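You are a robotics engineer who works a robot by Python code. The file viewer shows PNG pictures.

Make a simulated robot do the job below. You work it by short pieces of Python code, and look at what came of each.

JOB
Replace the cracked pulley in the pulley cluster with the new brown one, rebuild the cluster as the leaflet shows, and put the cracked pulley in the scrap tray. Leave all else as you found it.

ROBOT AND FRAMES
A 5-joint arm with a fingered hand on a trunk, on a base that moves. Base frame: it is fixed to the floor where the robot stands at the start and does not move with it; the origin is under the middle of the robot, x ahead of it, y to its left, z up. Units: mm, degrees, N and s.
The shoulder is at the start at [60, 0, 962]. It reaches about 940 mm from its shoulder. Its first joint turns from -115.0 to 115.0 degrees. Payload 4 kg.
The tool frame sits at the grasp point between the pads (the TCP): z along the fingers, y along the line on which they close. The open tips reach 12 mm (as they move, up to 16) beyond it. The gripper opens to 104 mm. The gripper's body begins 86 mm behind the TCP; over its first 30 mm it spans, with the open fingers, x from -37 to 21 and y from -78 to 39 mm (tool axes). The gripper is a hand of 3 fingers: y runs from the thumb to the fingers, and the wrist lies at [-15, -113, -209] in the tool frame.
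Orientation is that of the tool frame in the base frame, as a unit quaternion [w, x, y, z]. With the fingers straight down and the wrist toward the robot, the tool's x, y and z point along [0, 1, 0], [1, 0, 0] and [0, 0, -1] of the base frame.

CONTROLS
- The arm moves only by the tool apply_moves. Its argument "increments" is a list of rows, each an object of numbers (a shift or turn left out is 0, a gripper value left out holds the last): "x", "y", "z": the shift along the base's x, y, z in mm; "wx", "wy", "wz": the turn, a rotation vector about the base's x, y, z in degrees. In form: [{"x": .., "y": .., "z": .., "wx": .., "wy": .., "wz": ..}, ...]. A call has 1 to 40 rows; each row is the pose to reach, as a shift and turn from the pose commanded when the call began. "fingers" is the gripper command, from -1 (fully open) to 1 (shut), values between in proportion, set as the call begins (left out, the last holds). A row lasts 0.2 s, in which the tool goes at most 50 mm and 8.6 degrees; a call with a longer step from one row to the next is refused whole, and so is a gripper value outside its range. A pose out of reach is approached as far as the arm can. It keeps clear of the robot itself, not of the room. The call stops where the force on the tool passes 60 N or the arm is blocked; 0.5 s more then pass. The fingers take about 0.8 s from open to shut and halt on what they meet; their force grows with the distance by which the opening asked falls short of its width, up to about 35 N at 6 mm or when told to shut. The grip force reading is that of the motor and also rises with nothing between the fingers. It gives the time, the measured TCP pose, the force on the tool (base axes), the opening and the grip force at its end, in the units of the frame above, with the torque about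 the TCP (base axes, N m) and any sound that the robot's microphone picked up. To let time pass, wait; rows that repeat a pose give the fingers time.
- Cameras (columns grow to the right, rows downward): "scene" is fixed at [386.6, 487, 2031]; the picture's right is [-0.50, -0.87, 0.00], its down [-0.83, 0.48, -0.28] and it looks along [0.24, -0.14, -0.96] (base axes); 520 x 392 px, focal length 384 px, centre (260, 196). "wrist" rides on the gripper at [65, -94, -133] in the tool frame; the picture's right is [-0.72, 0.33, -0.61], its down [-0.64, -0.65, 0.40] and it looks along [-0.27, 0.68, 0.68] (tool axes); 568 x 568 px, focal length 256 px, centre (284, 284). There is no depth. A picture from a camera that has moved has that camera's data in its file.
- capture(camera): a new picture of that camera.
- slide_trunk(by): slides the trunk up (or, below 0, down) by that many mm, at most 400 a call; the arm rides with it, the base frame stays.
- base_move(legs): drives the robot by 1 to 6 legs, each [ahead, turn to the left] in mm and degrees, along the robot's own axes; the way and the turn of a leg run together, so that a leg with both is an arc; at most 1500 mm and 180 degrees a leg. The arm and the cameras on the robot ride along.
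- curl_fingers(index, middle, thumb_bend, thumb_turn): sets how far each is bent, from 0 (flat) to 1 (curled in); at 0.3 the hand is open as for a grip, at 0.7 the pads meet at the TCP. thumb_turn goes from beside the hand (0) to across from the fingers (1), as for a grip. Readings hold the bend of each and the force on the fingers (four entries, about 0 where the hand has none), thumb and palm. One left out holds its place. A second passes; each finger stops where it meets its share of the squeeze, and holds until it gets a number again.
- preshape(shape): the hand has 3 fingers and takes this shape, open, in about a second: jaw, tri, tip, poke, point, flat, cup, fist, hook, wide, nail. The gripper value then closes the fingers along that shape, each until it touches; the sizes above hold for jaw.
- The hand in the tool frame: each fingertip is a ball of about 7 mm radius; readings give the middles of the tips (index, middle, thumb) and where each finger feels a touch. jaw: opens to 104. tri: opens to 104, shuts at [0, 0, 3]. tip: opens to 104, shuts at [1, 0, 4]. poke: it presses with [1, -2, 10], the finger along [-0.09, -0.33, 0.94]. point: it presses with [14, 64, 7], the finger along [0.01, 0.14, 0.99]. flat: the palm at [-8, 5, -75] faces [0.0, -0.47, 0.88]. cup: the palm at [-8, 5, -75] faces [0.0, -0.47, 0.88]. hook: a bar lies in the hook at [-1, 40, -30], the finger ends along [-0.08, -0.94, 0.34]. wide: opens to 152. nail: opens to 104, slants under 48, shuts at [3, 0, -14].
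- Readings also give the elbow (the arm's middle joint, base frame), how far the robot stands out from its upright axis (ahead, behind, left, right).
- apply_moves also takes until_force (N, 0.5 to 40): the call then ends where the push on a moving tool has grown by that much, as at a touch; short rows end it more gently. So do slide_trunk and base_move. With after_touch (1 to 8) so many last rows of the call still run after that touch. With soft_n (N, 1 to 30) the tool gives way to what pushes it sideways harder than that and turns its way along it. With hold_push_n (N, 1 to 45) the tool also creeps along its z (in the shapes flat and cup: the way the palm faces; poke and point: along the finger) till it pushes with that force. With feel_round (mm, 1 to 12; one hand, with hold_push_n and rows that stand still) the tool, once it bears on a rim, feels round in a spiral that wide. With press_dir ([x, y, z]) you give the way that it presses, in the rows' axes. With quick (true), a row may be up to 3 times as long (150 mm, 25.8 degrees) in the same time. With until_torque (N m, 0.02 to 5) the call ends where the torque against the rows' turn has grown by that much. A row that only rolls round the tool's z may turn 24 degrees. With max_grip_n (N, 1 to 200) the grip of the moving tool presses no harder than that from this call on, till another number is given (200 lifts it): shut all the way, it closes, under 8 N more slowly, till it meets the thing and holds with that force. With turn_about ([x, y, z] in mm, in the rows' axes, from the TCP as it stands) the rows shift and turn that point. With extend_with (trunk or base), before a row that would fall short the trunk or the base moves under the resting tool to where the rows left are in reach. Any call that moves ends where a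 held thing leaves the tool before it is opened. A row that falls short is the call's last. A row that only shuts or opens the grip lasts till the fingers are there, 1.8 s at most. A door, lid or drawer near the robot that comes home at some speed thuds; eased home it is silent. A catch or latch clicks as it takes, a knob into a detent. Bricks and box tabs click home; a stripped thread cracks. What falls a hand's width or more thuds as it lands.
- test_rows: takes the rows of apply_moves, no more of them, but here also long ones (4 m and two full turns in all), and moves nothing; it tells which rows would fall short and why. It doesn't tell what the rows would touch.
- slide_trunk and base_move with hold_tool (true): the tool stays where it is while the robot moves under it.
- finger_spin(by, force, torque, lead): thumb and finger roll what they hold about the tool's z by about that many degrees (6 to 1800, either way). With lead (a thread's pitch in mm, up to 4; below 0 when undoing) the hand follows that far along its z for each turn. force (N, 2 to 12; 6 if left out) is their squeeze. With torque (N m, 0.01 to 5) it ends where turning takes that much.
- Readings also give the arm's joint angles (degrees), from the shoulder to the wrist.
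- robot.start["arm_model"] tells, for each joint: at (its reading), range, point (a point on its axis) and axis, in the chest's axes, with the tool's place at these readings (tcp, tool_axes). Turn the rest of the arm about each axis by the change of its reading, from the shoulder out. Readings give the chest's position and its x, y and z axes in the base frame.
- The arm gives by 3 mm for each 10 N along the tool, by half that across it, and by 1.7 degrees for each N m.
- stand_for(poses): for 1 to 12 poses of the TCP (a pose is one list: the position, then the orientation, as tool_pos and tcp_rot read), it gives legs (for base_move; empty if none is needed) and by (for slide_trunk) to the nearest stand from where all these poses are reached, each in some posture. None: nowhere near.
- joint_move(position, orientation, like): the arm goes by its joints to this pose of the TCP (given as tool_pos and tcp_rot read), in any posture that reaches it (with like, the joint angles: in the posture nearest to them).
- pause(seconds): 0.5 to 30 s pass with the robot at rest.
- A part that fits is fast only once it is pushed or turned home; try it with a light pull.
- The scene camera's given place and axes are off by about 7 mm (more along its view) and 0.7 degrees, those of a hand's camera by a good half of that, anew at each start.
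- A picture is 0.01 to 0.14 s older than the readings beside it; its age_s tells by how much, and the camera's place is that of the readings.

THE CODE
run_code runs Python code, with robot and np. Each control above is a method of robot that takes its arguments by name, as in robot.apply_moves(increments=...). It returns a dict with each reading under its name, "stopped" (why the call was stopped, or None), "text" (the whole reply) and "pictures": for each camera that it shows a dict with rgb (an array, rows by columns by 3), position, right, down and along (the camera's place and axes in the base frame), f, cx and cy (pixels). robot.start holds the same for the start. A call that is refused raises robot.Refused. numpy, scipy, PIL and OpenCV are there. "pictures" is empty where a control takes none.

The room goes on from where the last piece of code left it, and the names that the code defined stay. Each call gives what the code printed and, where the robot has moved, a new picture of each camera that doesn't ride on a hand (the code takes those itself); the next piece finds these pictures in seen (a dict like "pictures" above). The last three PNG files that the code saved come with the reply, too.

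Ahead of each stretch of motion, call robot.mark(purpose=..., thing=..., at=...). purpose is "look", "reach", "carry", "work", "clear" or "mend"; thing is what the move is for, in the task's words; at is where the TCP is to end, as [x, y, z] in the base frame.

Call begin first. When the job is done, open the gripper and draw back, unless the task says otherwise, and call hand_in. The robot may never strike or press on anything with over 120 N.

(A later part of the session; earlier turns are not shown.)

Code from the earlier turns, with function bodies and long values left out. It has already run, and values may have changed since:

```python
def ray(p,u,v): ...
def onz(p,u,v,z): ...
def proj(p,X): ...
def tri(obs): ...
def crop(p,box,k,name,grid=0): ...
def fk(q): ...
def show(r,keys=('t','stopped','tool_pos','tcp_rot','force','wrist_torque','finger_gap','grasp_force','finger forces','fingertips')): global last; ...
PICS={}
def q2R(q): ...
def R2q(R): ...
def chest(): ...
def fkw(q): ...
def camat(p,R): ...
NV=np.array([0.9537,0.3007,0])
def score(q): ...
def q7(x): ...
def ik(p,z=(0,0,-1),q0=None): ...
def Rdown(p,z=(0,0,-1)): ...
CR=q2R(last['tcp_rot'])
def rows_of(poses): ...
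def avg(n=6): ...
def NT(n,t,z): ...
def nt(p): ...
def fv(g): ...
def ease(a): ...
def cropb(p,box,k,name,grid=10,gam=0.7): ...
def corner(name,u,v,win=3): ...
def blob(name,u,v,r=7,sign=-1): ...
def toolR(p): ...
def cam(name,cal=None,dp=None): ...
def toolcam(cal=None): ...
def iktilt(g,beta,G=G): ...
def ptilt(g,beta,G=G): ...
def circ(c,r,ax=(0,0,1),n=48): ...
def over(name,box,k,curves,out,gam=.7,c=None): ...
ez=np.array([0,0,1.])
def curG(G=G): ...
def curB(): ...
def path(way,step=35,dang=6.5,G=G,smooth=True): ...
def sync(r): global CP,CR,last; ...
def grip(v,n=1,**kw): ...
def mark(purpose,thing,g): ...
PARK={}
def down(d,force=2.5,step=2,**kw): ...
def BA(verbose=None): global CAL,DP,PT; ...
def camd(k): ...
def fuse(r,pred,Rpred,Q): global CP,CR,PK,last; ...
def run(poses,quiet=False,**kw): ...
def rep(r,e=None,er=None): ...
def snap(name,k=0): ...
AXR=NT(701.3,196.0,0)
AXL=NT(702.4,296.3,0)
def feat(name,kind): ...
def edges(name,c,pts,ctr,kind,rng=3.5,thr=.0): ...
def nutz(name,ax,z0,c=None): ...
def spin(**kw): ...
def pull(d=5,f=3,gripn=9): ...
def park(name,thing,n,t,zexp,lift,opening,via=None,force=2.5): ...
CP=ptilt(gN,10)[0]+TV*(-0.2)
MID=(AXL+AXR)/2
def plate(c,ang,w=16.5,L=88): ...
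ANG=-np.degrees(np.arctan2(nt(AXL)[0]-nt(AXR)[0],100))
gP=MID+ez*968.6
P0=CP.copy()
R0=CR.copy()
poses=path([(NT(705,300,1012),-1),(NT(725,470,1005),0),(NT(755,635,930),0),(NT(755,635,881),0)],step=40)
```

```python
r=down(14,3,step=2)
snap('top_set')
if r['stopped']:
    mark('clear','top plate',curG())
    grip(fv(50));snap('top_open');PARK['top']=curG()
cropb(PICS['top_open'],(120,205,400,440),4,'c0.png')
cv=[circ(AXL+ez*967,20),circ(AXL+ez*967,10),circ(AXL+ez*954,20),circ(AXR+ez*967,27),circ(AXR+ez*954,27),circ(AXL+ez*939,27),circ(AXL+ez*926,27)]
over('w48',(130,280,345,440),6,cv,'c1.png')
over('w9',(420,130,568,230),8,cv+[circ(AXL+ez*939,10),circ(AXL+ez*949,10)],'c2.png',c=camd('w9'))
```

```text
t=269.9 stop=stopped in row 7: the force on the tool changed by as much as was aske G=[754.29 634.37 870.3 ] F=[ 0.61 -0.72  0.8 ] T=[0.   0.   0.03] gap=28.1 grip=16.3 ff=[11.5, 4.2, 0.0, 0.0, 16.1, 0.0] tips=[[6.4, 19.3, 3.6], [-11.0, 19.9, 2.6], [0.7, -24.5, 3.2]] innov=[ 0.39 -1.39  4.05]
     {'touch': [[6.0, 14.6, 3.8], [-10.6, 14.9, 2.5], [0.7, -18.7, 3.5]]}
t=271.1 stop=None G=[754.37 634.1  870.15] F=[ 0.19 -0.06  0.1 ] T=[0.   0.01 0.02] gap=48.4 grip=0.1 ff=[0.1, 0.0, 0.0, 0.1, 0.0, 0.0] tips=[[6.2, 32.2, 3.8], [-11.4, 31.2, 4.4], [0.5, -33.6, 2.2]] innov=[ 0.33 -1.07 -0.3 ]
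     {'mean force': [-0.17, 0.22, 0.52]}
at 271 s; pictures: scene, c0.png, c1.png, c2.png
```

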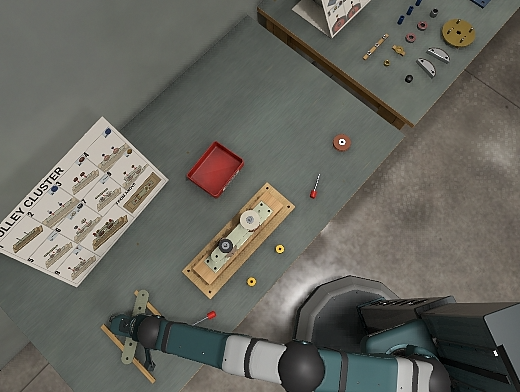

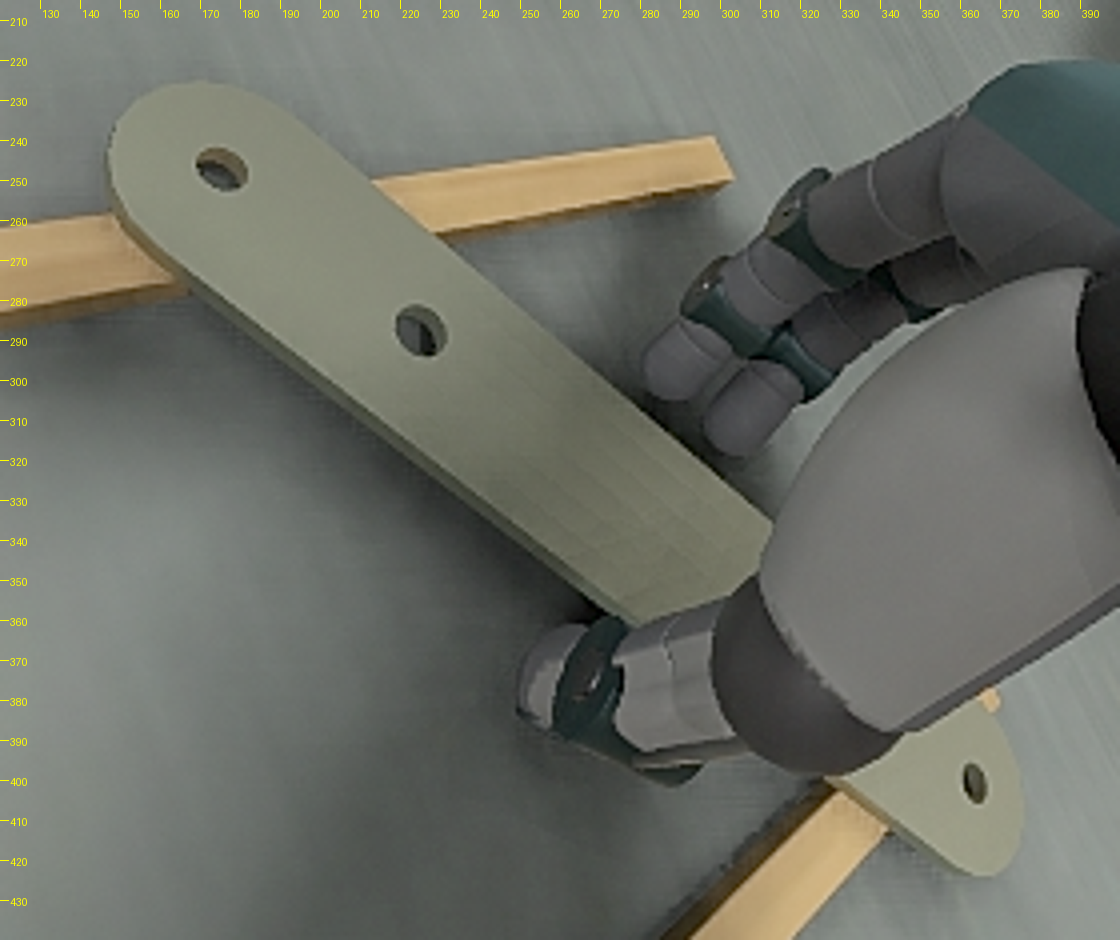

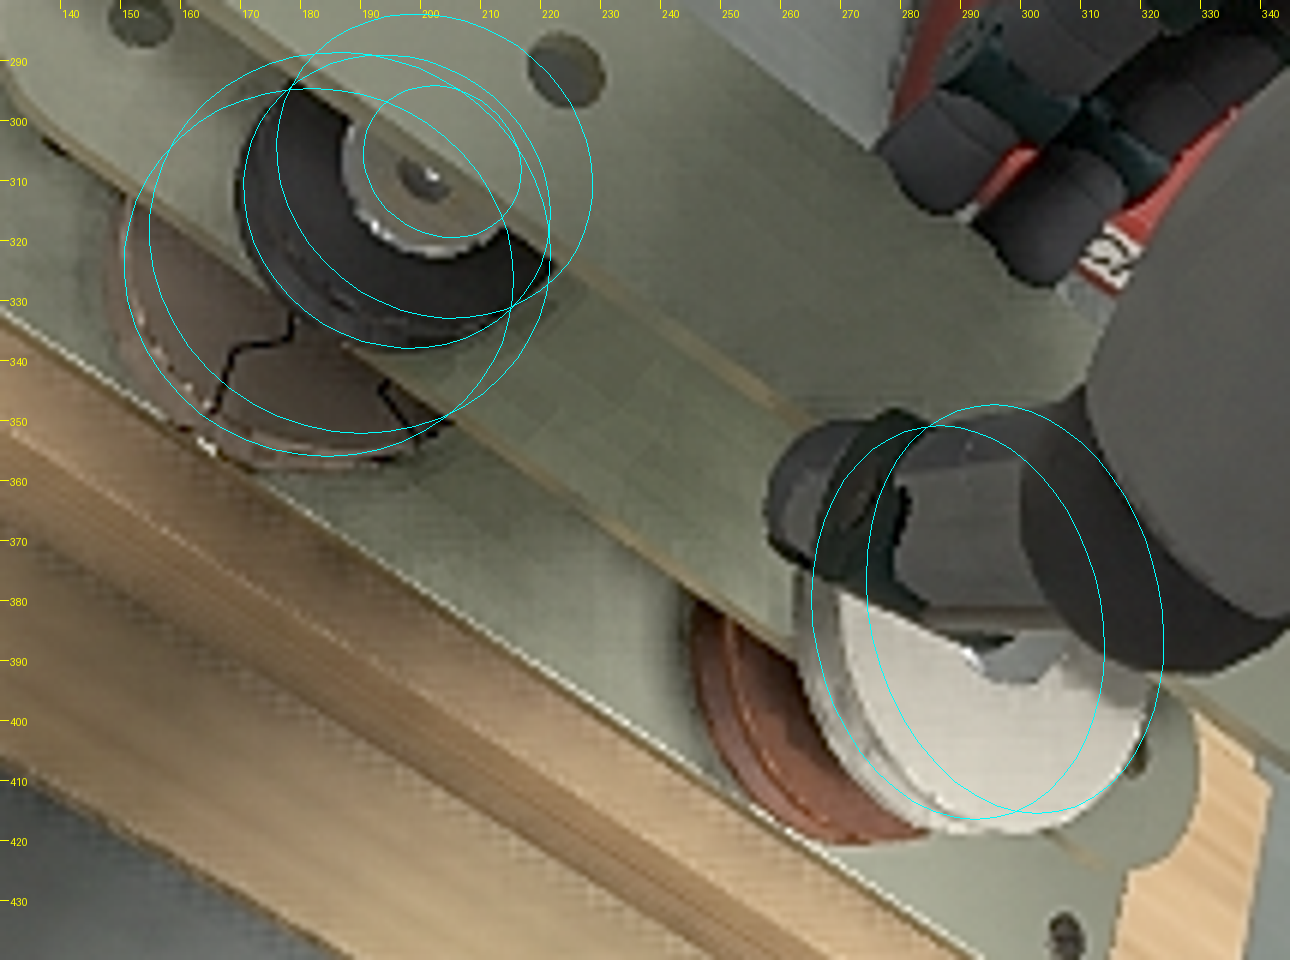

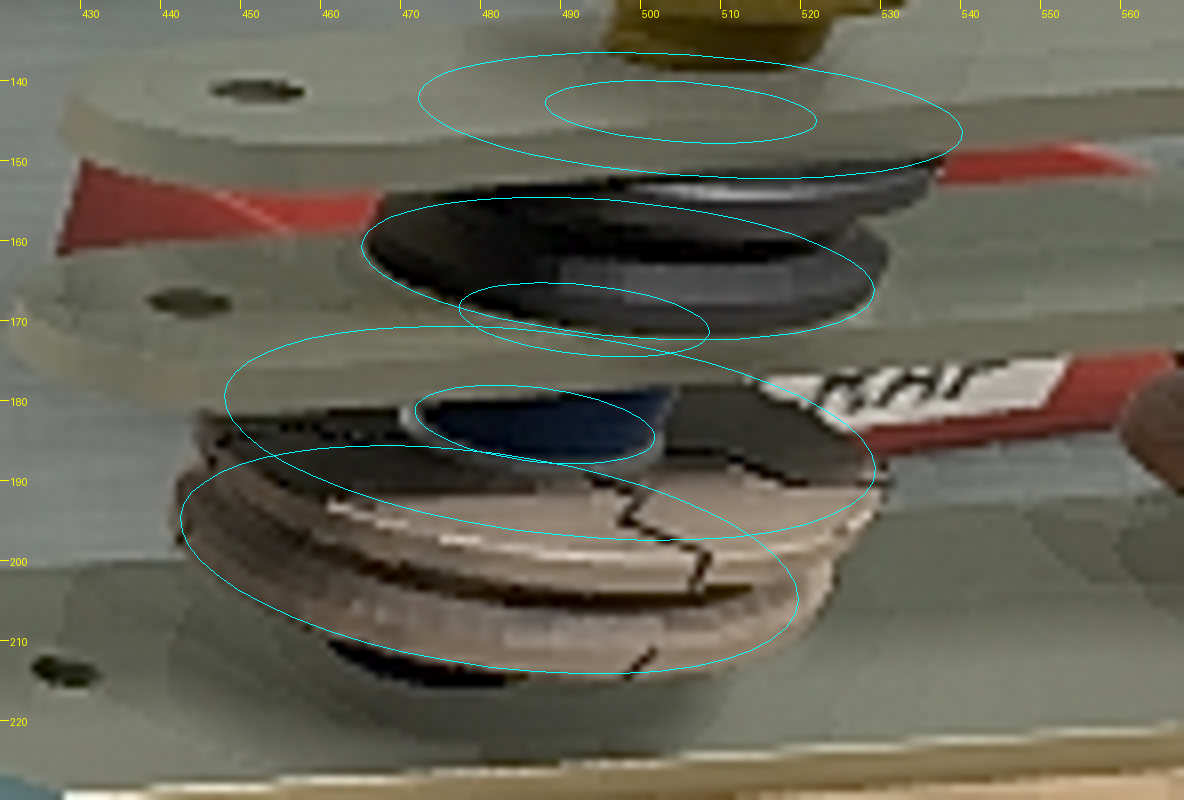

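```python
mark('reach','black pulley',AXL+ez*960)
r=run(path([(NT(754,634,925),0),(NT(720,450,1015),0),(AXL+ez*1015,0),(AXL+ez*985,0),(AXL+ez*960,0)],step=42)[:2],fingers=fv(50),quiet=True) if False else None
poses=path([(NT(754,634,925),0),(NT(720,450,1015),0),(AXL+ez*1020,0),(AXL+ez*1000,0)],step=42)
r=run(poses,fingers=fv(56))
snap('b0')
over('b0',(200,280,345,420),7,[circ(AXL+ez*966,20.3),circ(AXL+ez*984,4),circ(AXL+ez*967,11)],'c0.png')
```

```text
t=274.5 stop=None G=[702.55 296.65 998.53] F=[-0.35 -0.1   0.  ] T=[-0.04  0.    0.02] gap=55.4 grip=0.0 ff=[0.0, 0.1, 0.1, 0.1, 0.0, 0.1] tips=[[6.0, 34.9, 3.6], [-11.5, 35.7, 4.0], [0.0, -35.5, 2.8]] innov=[ 0.46  0.92 -3.1 ]
at 274 s; pictures: scene, c0.png
```

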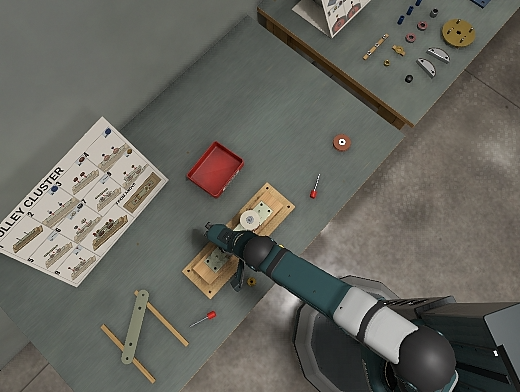

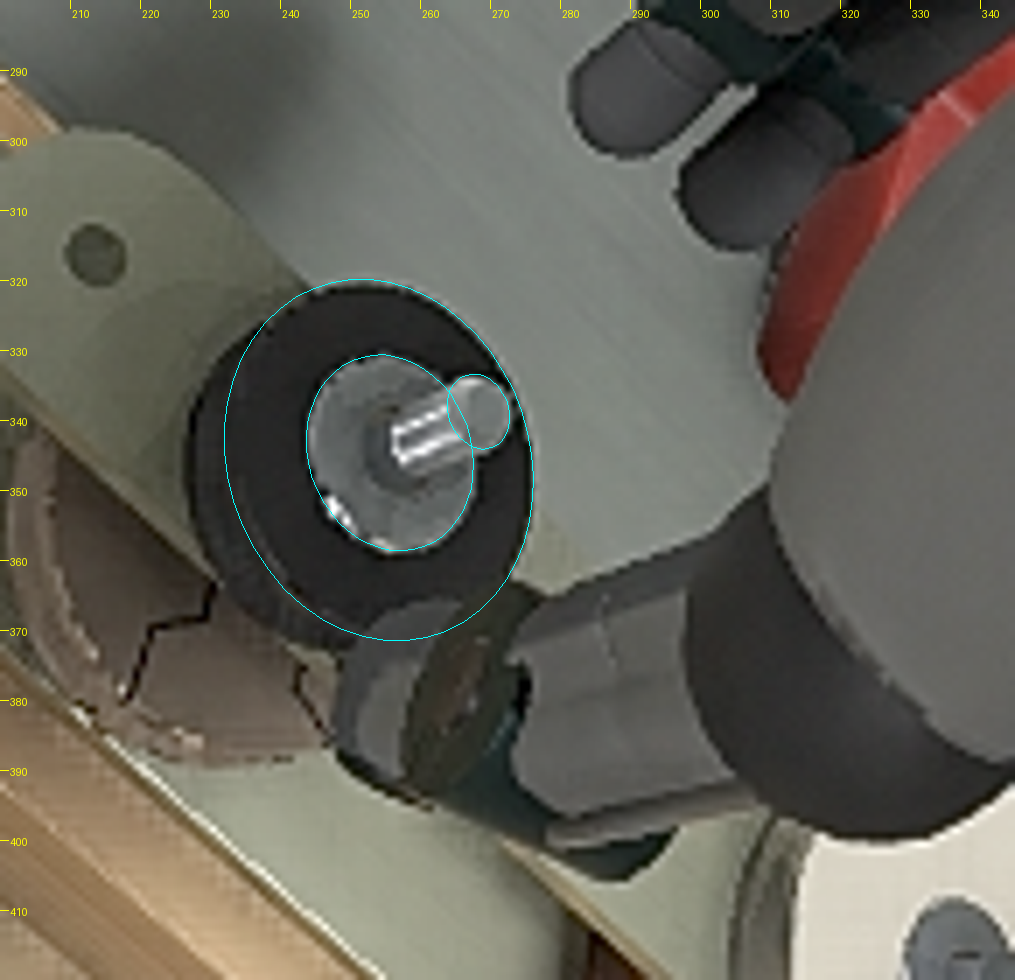

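```python
r=run(path([(AXL+ez*961,0)],step=20),fingers=fv(58))
snap('b1')
r=grip(1,max_grip_n=11,n=6)
snap('b2')
mark('carry','black pulley',NT(586,255,869))
P0=CP.copy();R0=CR.copy()
r=run([(P0+ez*d,R0) for d in(3,8,14,22,30,38,44)],until_force=8)
snap('b3')
cv=lambda z:[circ(AXL+ez*z,20.3),circ(AXL+ez*984,4),circ(AXL+ez*(z+1),11),circ(AXL+ez*(z+1),4.5)]
over('b2',(220,280,345,400),7,cv(966),'c0.png');over('b3',(220,280,345,400),7,cv(1010),'c1.png')
```

```text
t=275.6 stop=None G=[702.69 296.03 961.3 ] F=[-0.64  0.31 -0.1 ] T=[ 0.03  0.   -0.02] gap=57.5 grip=0.1 ff=[0.0, 0.0, 0.0, 0.1, 0.0, 0.1] tips=[[6.0, 34.9, 3.6], [-11.3, 35.9, 4.7], [-0.3, -36.3, 3.1]] innov=[ 1.05 -0.85  0.9 ]
t=278.0 stop=None G=[702.87 295.88 961.51] F=[-0.54  0.28 -0.4 ] T=[0.   0.01 0.  ] gap=30.7 grip=10.0 ff=[6.7, 1.9, 0.1, 0.1, 8.7, 0.1] tips=[[6.8, 22.1, 4.4], [-11.5, 21.5, 3.9], [0.1, -26.6, 3.3]] innov=[ 0.74 -0.59  0.8 ]
     {'mean force': [0.46, -0.03, 0.03], 'touch': [[6.9, 17.2, 4.3], [-8.5, 16.0, 4.0], [-0.4, -20.4, 3.4]]}
t=280.3 stop=None G=[ 702.51  295.82 1005.58] F=[ 0.58 -0.5  -0.4 ] T=[ 0.    0.   -0.01] gap=30.8 grip=11.0 ff=[8.4, 2.6, 0.1, 0.0, 10.8, 0.1] tips=[[5.9, 21.9, 3.8], [-11.3, 19.9, 3.8], [0.3, -25.9, 2.9]] innov=[-1.69 -0.26  0.29]
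     {'touch': [[6.2, 17.9, 4.4], [-8.3, 16.3, 4.6], [1.1, -20.8, 2.8]]}
at 280 s; pictures: scene, c0.png, c1.png
```

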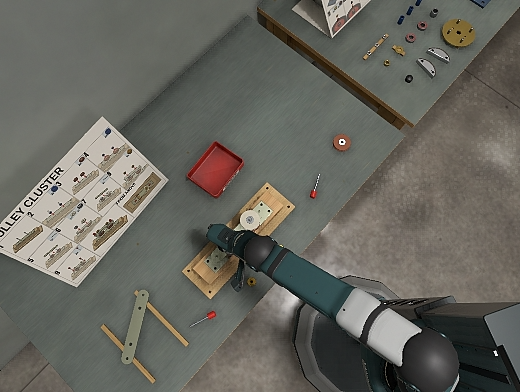

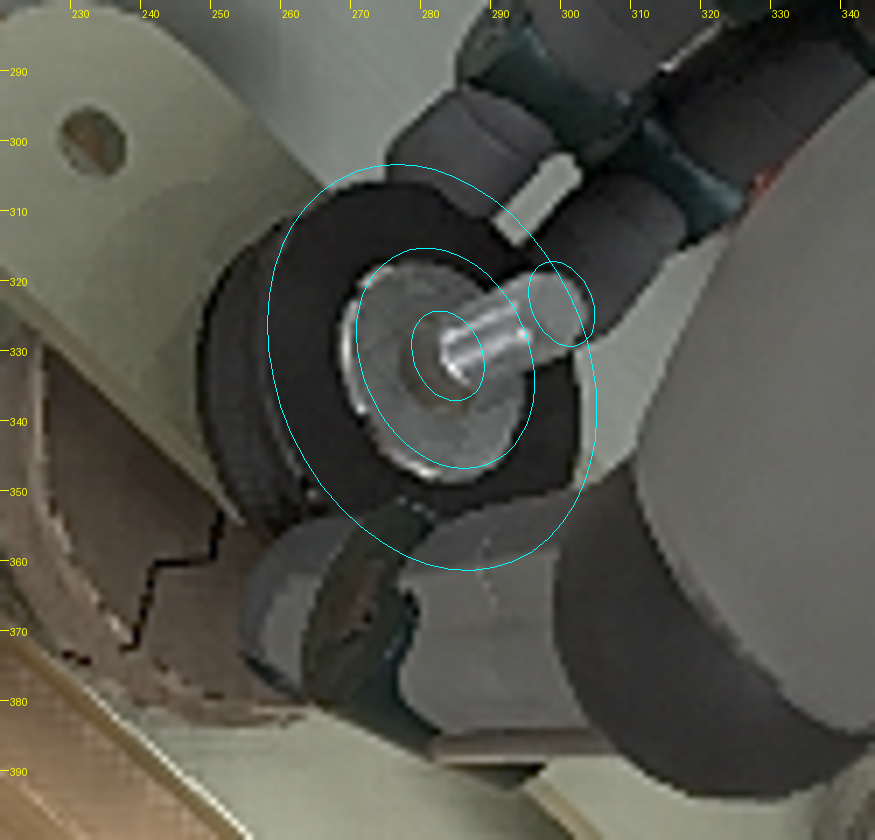

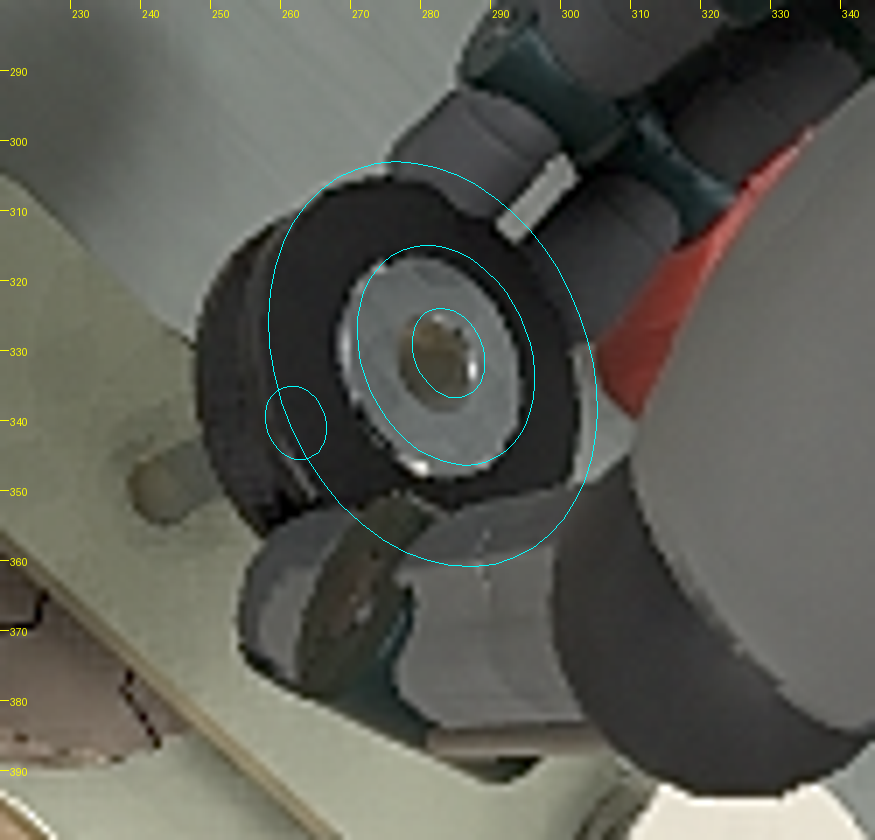

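```python
def park(name,thing,n,t,zexp,lift,opening,via=None,force=2.5):
    g=curG();tgt=NT(n,t,zexp)
    mark('carry',thing,tgt)
    way=([(np.r_[g[:2],lift],0)] if lift>g[2]+5 else [])+(via or [(NT(n+25,t,max(lift-25,950)),0)])+[(NT(n,t,zexp+45),0),(NT(n,t,zexp+6),0)]
    run(path(way,step=42))
    snap(name+'_air')
    r=down(14,force,step=2)
    if not r['stopped']: print('NO TOUCH');return False
    snap(name+'_set')
    PARK[name]=curG()
    mark('clear',thing,curG())
    grip(fv(opening));snap(name+'_open')
    PARK[name]=curG()
    return True
ok=park('black','black pulley',586,255,869,1005,56,via=[(NT(630,275,1005),0)])
cropb(PICS['black_open'],(220,280,345,400),7,'c0.png')
if ok:
    mark('reach','white pulley',AXR+ez*961)
    r=run(path([(NT(586,255,930),0),(NT(630,220,1015),0),(AXR+ez*1020,0),(AXR+ez*1000,0)],step=42),fingers=fv(72))
    snap('wh0')
    over('wh0',(200,280,345,420),7,[circ(AXR+ez*966,28),circ(AXR+ez*984,4),circ(AXR+ez*967,11)],'c1.png')
```

```text
t=282.3 stop=None G=[586.23 255.5  875.18] F=[-0.78 -0.49  0.1 ] T=[-0.01  0.01  0.03] gap=30.8 grip=11.6 ff=[8.4, 2.7, 0.0, 0.1, 10.5, 0.1] tips=[[5.9, 21.9, 3.8], [-11.3, 19.9, 3.8], [0.3, -25.9, 2.9]] innov=[0.99 2.02 0.7 ]
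     {'touch': [[6.7, 18.5, 4.3], [-7.9, 16.2, 3.8], [1.6, -21.4, 3.0]]}
t=284.0 stop=stopped in row 6: the force on the tool changed by as much as was aske G=[586.31 255.81 869.6 ] F=[-0.31 -0.32  0.3 ] T=[-0.02  0.02  0.02] gap=30.9 grip=11.4 ff=[8.5, 2.8, 0.1, 0.1, 11.0, 0.0] tips=[[5.9, 21.9, 3.8], [-11.3, 19.9, 3.8], [0.3, -25.9, 2.9]] innov=[0.4  1.42 8.42]
     {'touch': [[5.7, 18.0, 3.7], [-8.2, 15.7, 3.9], [0.8, -21.0, 2.5]]}
t=285.2 stop=None G=[586.37 256.01 869.4 ] F=[ 0.69  0.2  -0.3 ] T=[-0.03 -0.02  0.03] gap=55.3 grip=0.1 ff=[0.0, 0.1, 0.0, 0.1, 0.0, 0.0] tips=[[5.8, 34.8, 4.1], [-10.1, 34.8, 4.6], [0.6, -36.3, 3.0]] innov=[ 0.28  1.02 -0.4 ]
     {'mean force': [0.11, -0.01, 0.78]}
t=287.4 stop=None G=[701.23 195.77 999.  ] F=[ 0.32 -0.31 -0.2 ] T=[-0.02 -0.02  0.  ] gap=69.8 grip=0.0 ff=[0.0, 0.0, 0.0, 0.0, 0.0, 0.1] tips=[[5.9, 43.0, 3.5], [-10.7, 42.7, 4.3], [0.6, -44.8, 3.2]] innov=[-0.16 -0.91 -2.6 ]
at 287 s; pictures: scene, c0.png, c1.png
```

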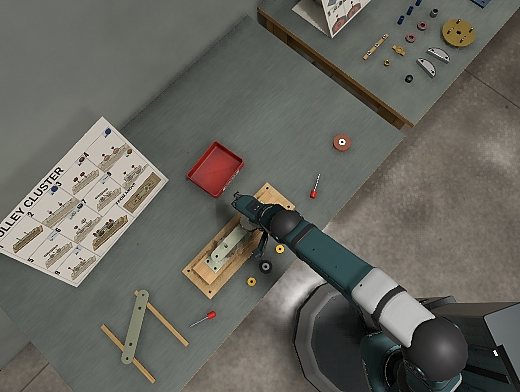

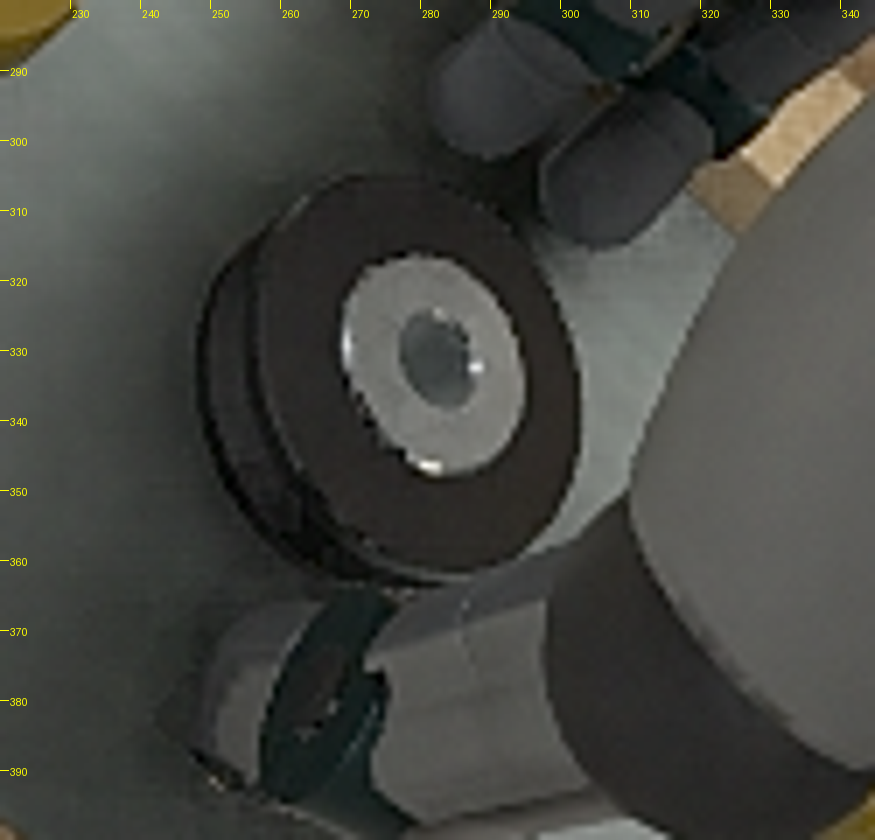

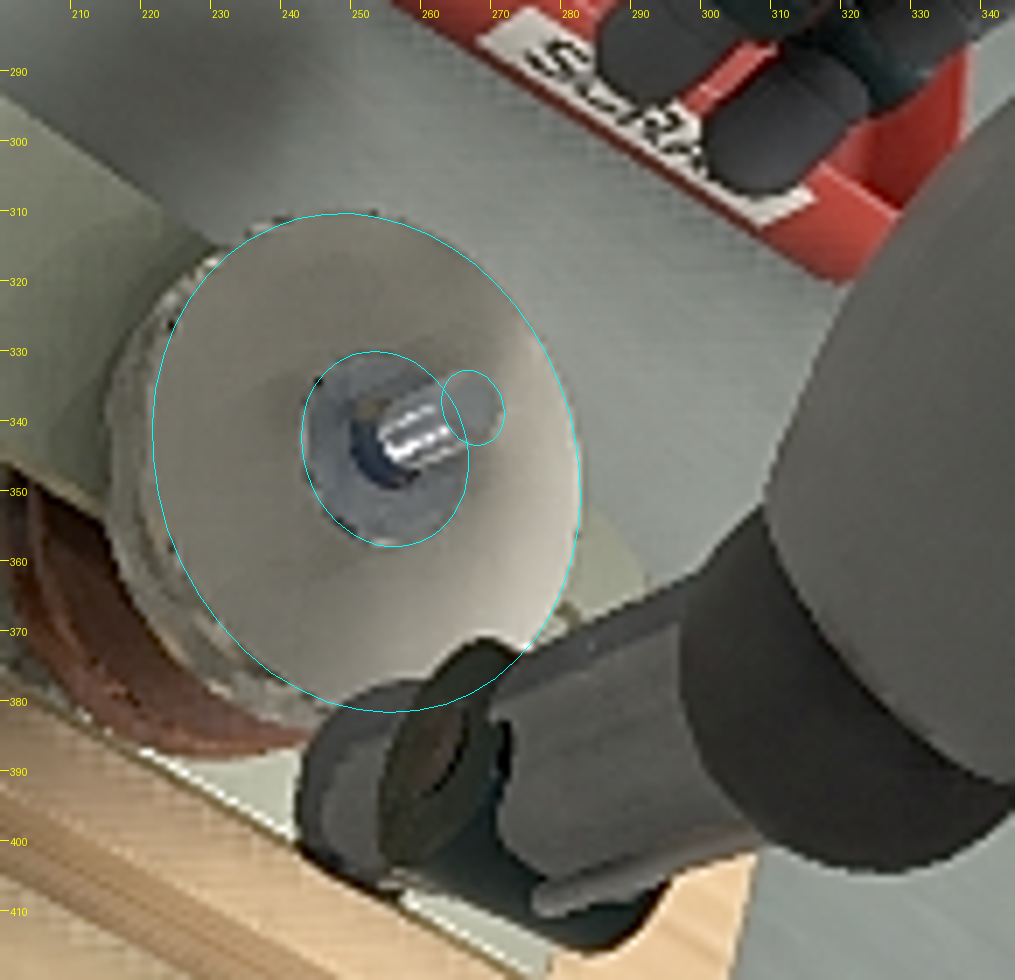

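```python
r=run(path([(AXR+ez*960.3,0)],step=20),fingers=fv(76))
snap('wh1')
r=grip(1,max_grip_n=11,n=6)
snap('wh2')
mark('carry','white pulley',NT(582,110,869))
P0=CP.copy();R0=CR.copy()
r=run([(P0+ez*d,R0) for d in(3,8,14,22,30,38,44)],until_force=8)
snap('wh3')
cv=lambda z:[circ(AXR+ez*z,28),circ(AXR+ez*984,4),circ(AXR+ez*(z+1),11),circ(AXR+ez*(z+1),4.5)]
over('wh2',(220,280,345,400),7,cv(966),'c0.png');over('wh3',(220,280,345,400),7,cv(1010),'c1.png')
```

```text
t=288.6 stop=None G=[701.77 195.73 960.59] F=[ 1.   -1.47  0.  ] T=[-0.01  0.03  0.  ] gap=74.0 grip=0.1 ff=[0.1, 0.0, 0.0, 0.0, 0.0, 0.0] tips=[[6.5, 44.4, 3.8], [-10.9, 45.4, 4.5], [0.6, -45.8, 3.0]] innov=[ 2.34 -1.28  1.  ]
t=290.8 stop=None G=[702.06 195.6  960.67] F=[0.19 0.26 0.1 ] T=[-0.02 -0.02 -0.01] gap=47.7 grip=10.9 ff=[7.1, 4.6, 0.0, 0.0, 10.8, 0.1] tips=[[5.4, 30.5, 4.9], [-11.4, 27.5, 3.7], [-0.1, -35.7, 2.8]] innov=[ 1.53 -0.7   0.31]
     {'mean force': [0.02, -0.06, 0.22], 'touch': [[4.8, 24.5, 3.8], [-8.0, 23.6, 4.4], [-1.0, -31.2, 3.3]]}
t=293.0 stop=None G=[ 701.74  195.44 1004.31] F=[ 0.04 -0.22 -0.8 ] T=[-0.05  0.01  0.01] gap=47.3 grip=10.9 ff=[6.9, 4.4, 0.0, 0.0, 10.7, 0.0] tips=[[5.4, 30.5, 4.9], [-11.4, 27.5, 3.7], [-0.1, -35.7, 2.8]] innov=[-1.8  -0.87 -1.67]
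     {'touch': [[4.9, 25.0, 4.4], [-8.8, 23.6, 4.6], [-1.1, -31.0, 3.2]]}
at 293 s; pictures: scene, c0.png, c1.png
```

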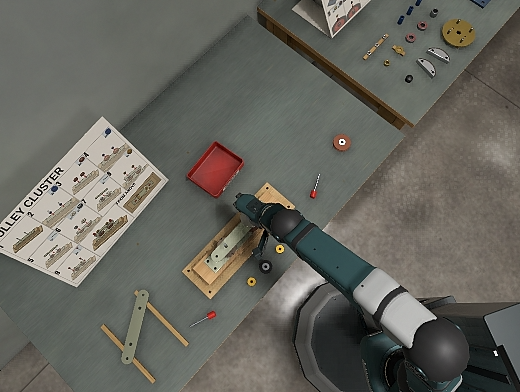

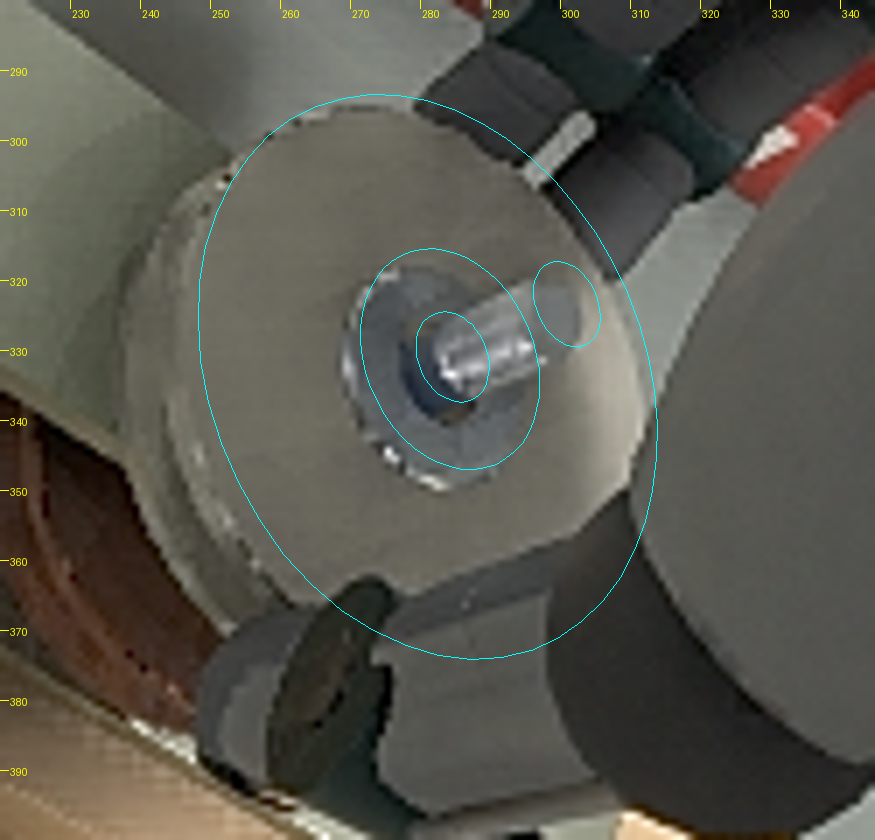

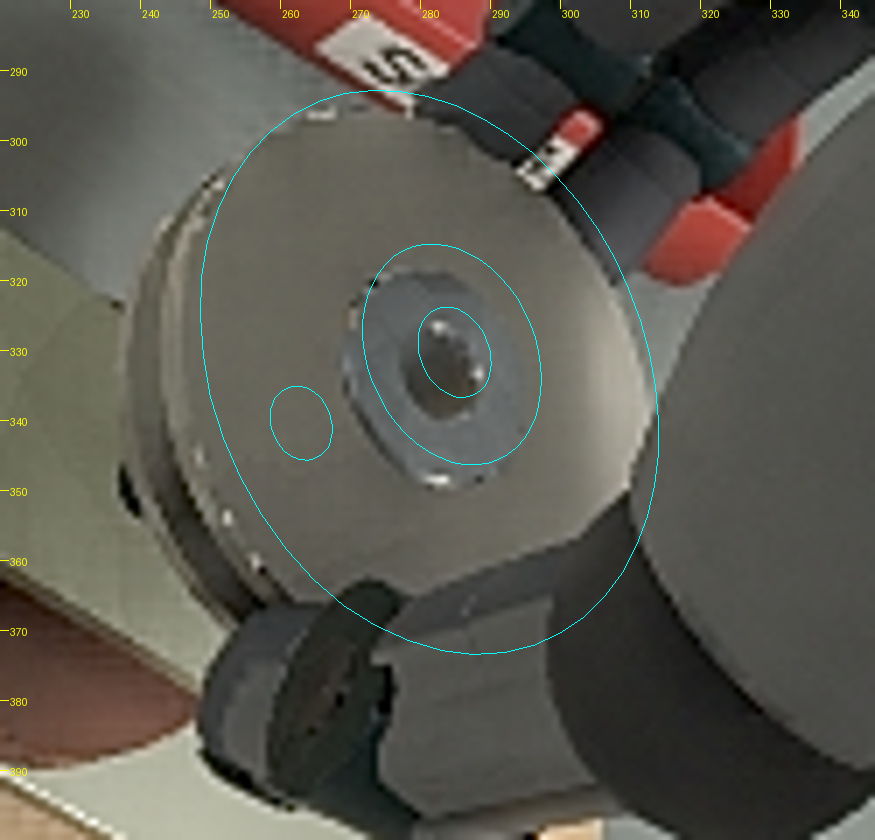

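```python
ok=park('white','white pulley',582,110,869,1005,74,via=[(NT(630,145,1005),0)])
cropb(PICS['white_open'],(220,280,345,400),7,'c0.png')
if ok:
    mark('reach','middle plate',MID+ez*951)
    r=run(path([(NT(582,110,935),0),(NT(640,190,1020),0),(MID+ez*1020,-1),(MID+ez*985,-1)],step=42),fingers=fv(70))
    snap('m0')
    over('m0',(120,205,380,440),5,plate(MID+ez*953,ANG,16)+[circ(AXR+ez*984,4),circ(AXL+ez*984,4)],'c1.png')
```

```text
t=295.2 stop=None G=[581.74 109.69 874.61] F=[-0.29  0.09  0.1 ] T=[ 0.01 -0.01 -0.01] gap=47.3 grip=11.2 ff=[7.4, 4.3, 0.1, 0.1, 11.0, 0.0] tips=[[5.4, 30.5, 4.9], [-11.4, 27.5, 3.7], [-0.1, -35.7, 2.8]] innov=[-1.01 -1.28 -1.5 ]
     {'touch': [[4.9, 26.0, 4.2], [-8.9, 23.9, 4.3], [0.2, -31.5, 3.2]]}
t=296.7 stop=stopped in row 5: the force on the tool changed by as much as was aske G=[581.74 109.37 868.9 ] F=[ 0.1  -0.35  0.4 ] T=[-0.03  0.01  0.01] gap=47.2 grip=11.1 ff=[7.6, 4.3, 0.0, 0.1, 11.1, 0.1] tips=[[5.4, 30.5, 4.9], [-11.4, 27.5, 3.7], [-0.1, -35.7, 2.8]] innov=[ 0.   -1.53  8.29]
     {'touch': [[5.1, 25.4, 3.9], [-8.5, 24.0, 3.7], [-0.1, -30.6, 3.3]]}
t=297.9 stop=None G=[581.71 109.16 868.75] F=[0.15 0.48 0.6 ] T=[ 0.02 -0.01 -0.04] gap=76.0 grip=0.1 ff=[0.2, 0.0, 0.0, 0.0, 0.0, 0.0] tips=[[5.7, 43.4, 4.7], [-11.9, 44.4, 4.1], [-0.4, -46.4, 2.8]] innov=[-0.19 -1.15 -0.3 ]
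     {'mean force': [0.06, 0.01, 0.55]}
t=300.5 stop=None G=[702.13 246.02 985.28] F=[-0.48  0.15 -0.2 ] T=[ 0.01 -0.03  0.  ] gap=70.9 grip=0.0 ff=[0.0, 0.0, 0.0, 0.0, 0.1, 0.1] tips=[[6.1, 41.7, 5.1], [-11.1, 41.6, 3.9], [-0.4, -41.8, 2.8]] innov=[ 1.18 -0.45  0.7 ]
at 300 s; pictures: scene, c0.png, c1.png
```

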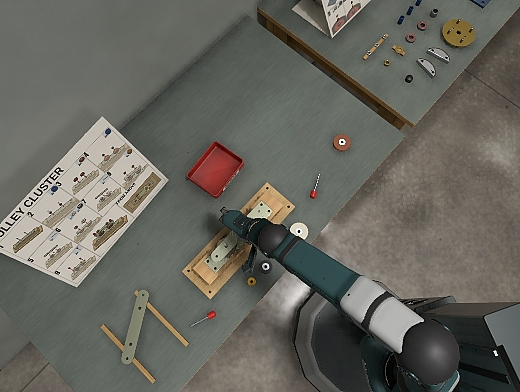

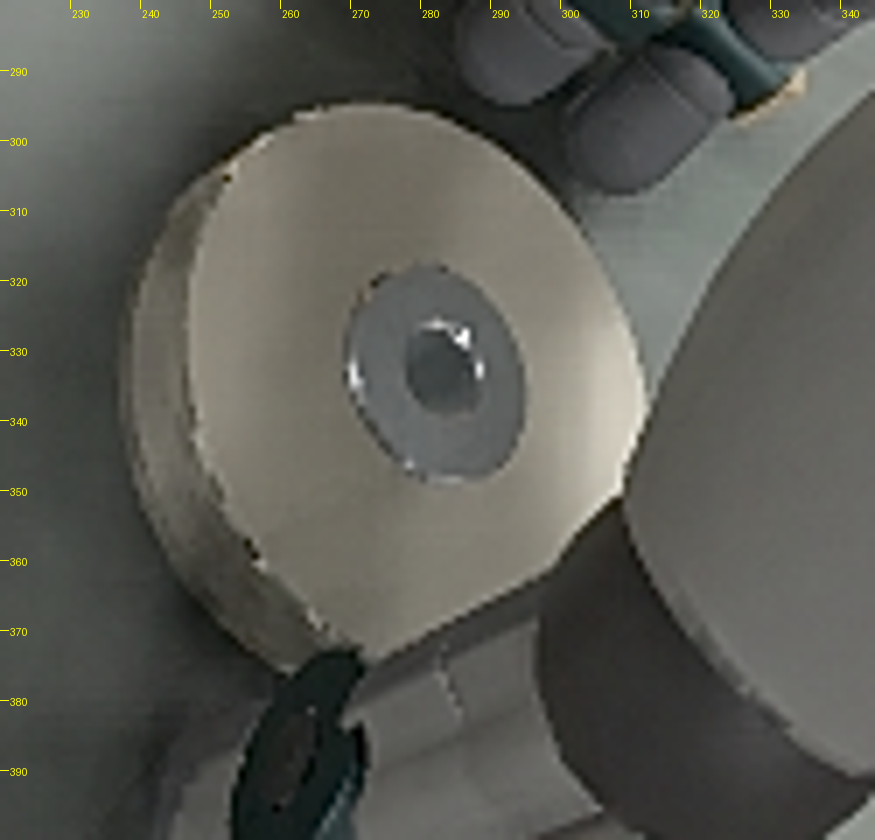

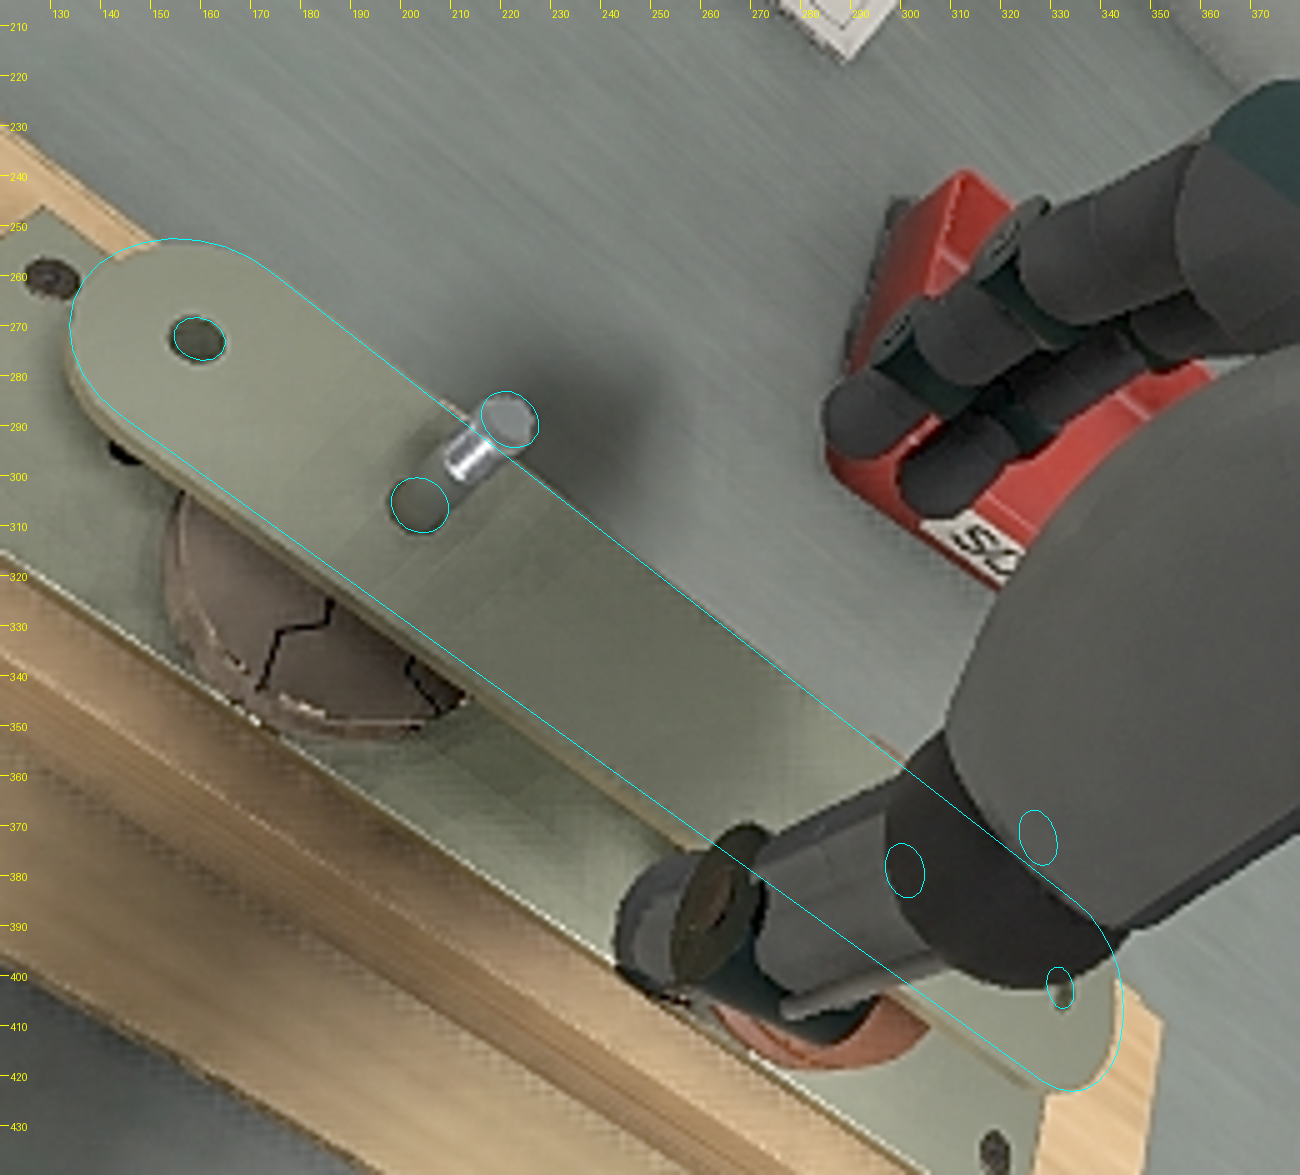

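```python
r=run(path([(MID+ez*950.6,-1)],step=20),fingers=fv(52))
snap('m1')
r=grip(1,max_grip_n=16,n=6)
snap('m2')
mark('carry','middle plate',NT(682,635,871))
P0=CP.copy();R0=CR.copy()
r=run([(P0+ez*d,R0) for d in(2,6,11,16,21,26,31,36,43,52)],until_force=8)
snap('m3')
over('m2',(120,205,380,440),4,plate(MID+ez*953,ANG,16),'c0.png')
over('m3',(120,205,380,440),4,plate(curG()+ez*2.4,ANG,16),'c1.png')
```

```text
t=301.7 stop=None G=[701.96 246.22 950.66] F=[ 0.17 -0.79  0.7 ] T=[-0.01 -0.03 -0.02] gap=51.4 grip=0.0 ff=[0.0, 0.1, 0.0, 0.0, 0.1, 0.1] tips=[[5.7, 33.4, 3.9], [-11.4, 33.0, 4.3], [1.0, -33.1, 2.9]] innov=[0.6  0.36 0.2 ]
t=304.0 stop=None G=[702.15 246.31 950.69] F=[ 1.68 -0.    0.8 ] T=[ 0.02 -0.03 -0.01] gap=27.5 grip=16.5 ff=[10.9, 4.5, 0.1, 0.0, 13.9, 0.0] tips=[[5.5, 20.4, 4.4], [-10.3, 19.8, 4.6], [0.0, -24.6, 3.1]] innov=[0.94 0.45 0.14]
     {'mean force': [0.98, 0.23, 0.03], 'touch': [[5.1, 15.0, 4.2], [-10.3, 15.0, 4.3], [0.3, -19.1, 3.0]]}
t=305.9 stop=stopped in row 7: the held thing left the tool; the commanded pose is  G=[702.04 246.32 975.3 ] F=[ 0.2  -0.69 -0.1 ] T=[-0.03  0.01 -0.02] gap=3.9 grip=0.0 ff=[0.0, 0.0, 0.0, 0.0, 0.1, 0.1] tips=[[5.8, 8.3, 4.4], [-11.1, 9.2, 3.6], [0.7, -10.3, 3.6]] innov=[ -0.6    0.05 -27.39]
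at 306 s; pictures: scene, c0.png, c1.png
```

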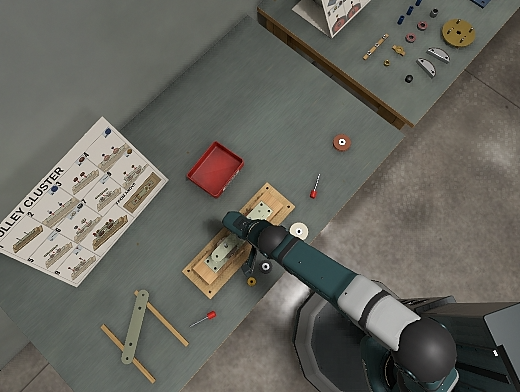

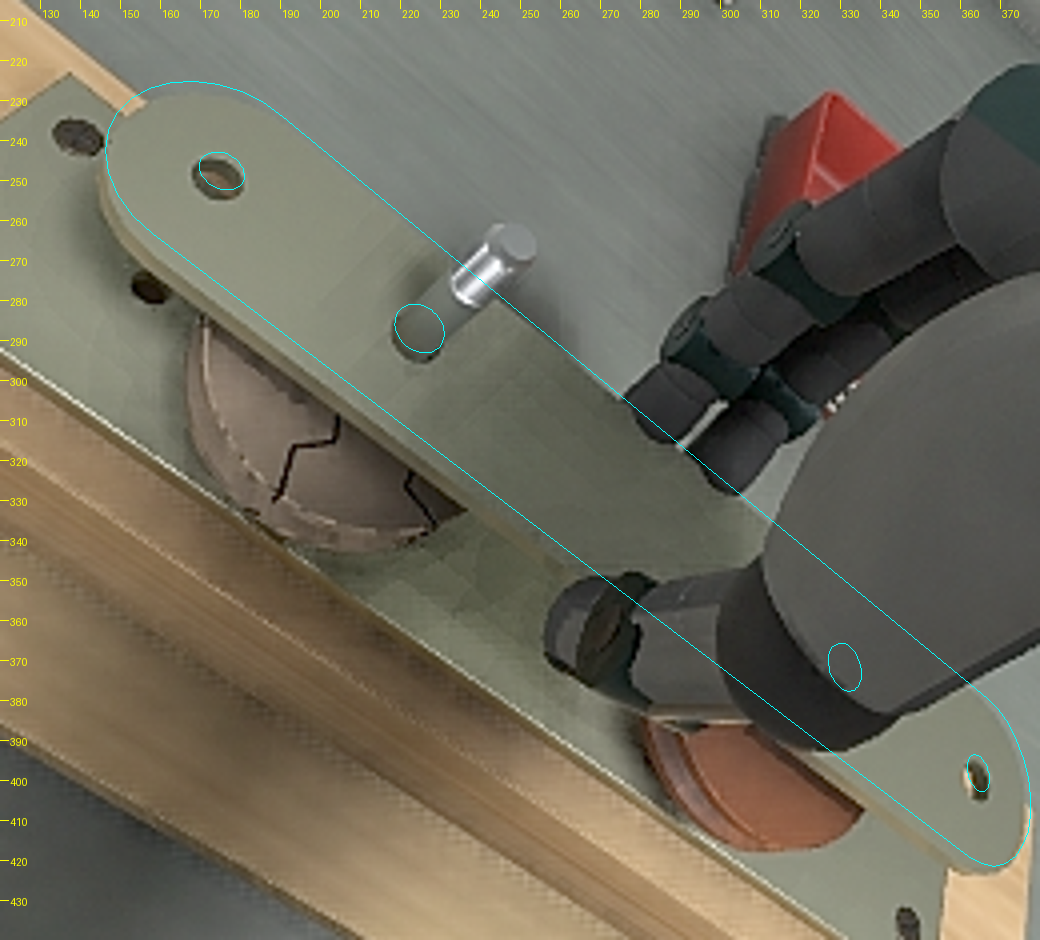

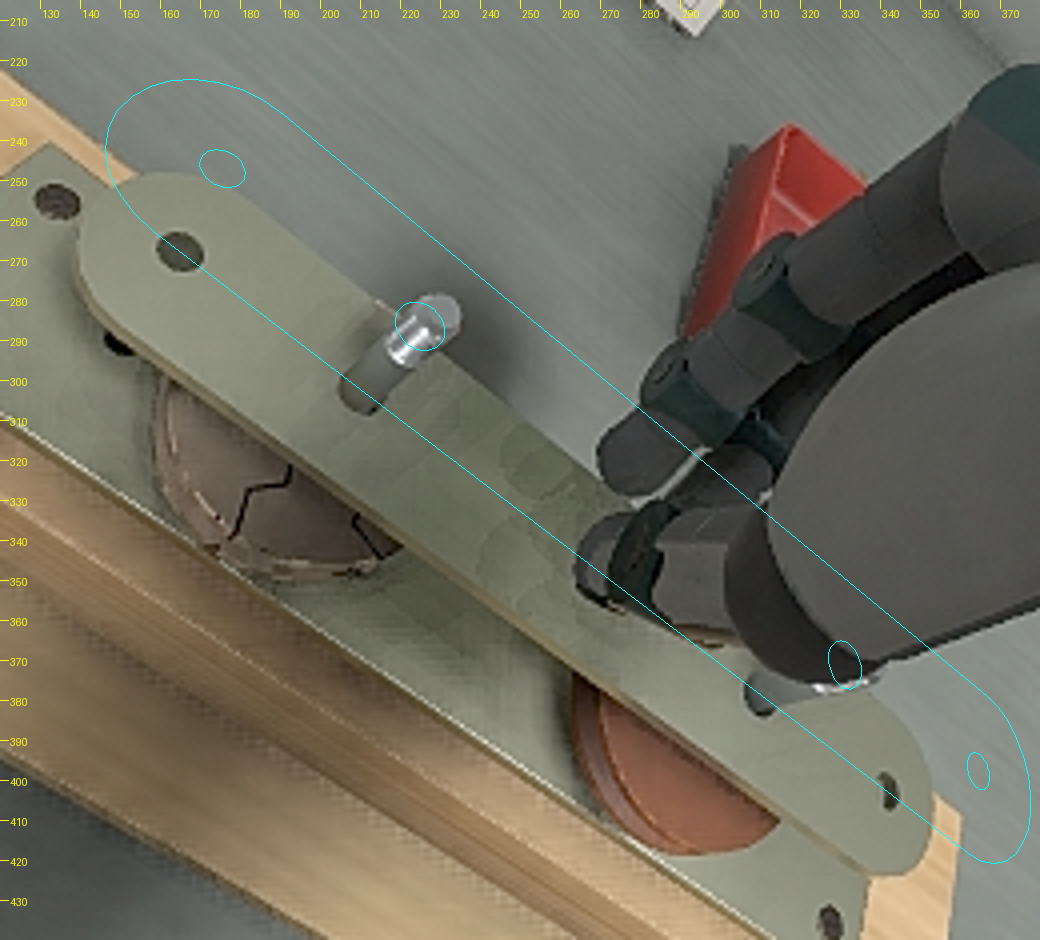

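```python
gM=MID-NV*0.7+ez*949.2
mark('mend','middle plate',gM)
r=run([(CP,CR)]*2+path([(gM,-1)],step=10),fingers=fv(52))
snap('m4')
over('m4',(120,205,380,440),4,plate(MID+ez*953,ANG,16),'c0.png')
r=grip(1,max_grip_n=18,n=5)
snap('m5')
P0=CP.copy();R0=CR.copy()
r=run([(P0+ez*d,R0) for d in(2,4,7,10,13)],until_force=5)
snap('m6')
over('m5',(120,205,380,440),4,plate(MID+ez*953,ANG,16),'c1.png')
over('m6',(120,205,380,440),4,plate(MID+ez*(curG()[2]+3.8),ANG,16),'c2.png')
```

```text
t=308.3 stop=None G=[701.07 246.04 948.84] F=[ 0.35 -0.22  0.  ] T=[ 0.01 -0.01 -0.02] gap=50.4 grip=0.0 ff=[0.0, 0.1, 0.0, 0.0, 0.0, 0.0] tips=[[6.2, 33.0, 4.0], [-10.2, 32.5, 3.1], [0.1, -33.9, 2.6]] innov=[-0.36 -0.59 -0.7 ]
t=310.5 stop=None G=[700.81 246.18 948.59] F=[ 1.67 -1.36  0.  ] T=[ 0.01 -0.   -0.03] gap=29.5 grip=18.4 ff=[12.1, 6.2, 0.1, 0.0, 16.3, 0.1] tips=[[5.5, 21.3, 3.8], [-10.5, 21.9, 4.0], [0.6, -22.1, 1.8]] innov=[-1.55  0.86 -0.75]
     {'mean force': [1.25, 0.11, 0.1], 'touch': [[5.4, 16.9, 4.5], [-11.3, 17.6, 3.8], [-0.4, -15.7, 3.1]]}
t=312.0 stop=None G=[700.88 246.14 961.51] F=[-0.06 -0.19 -1.1 ] T=[-0.01 -0.05 -0.02] gap=28.6 grip=17.1 ff=[11.4, 5.9, 0.1, 0.1, 17.2, 0.0] tips=[[6.1, 21.9, 4.5], [-10.5, 21.9, 4.0], [0.0, -21.3, 2.7]] innov=[ 0.4  -0.24 -0.29]
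     {'touch': [[6.2, 17.1, 4.1], [-10.6, 17.0, 4.4], [0.3, -16.2, 3.1]]}
at 312 s; pictures: scene, c0.png, c1.png, c2.png
```

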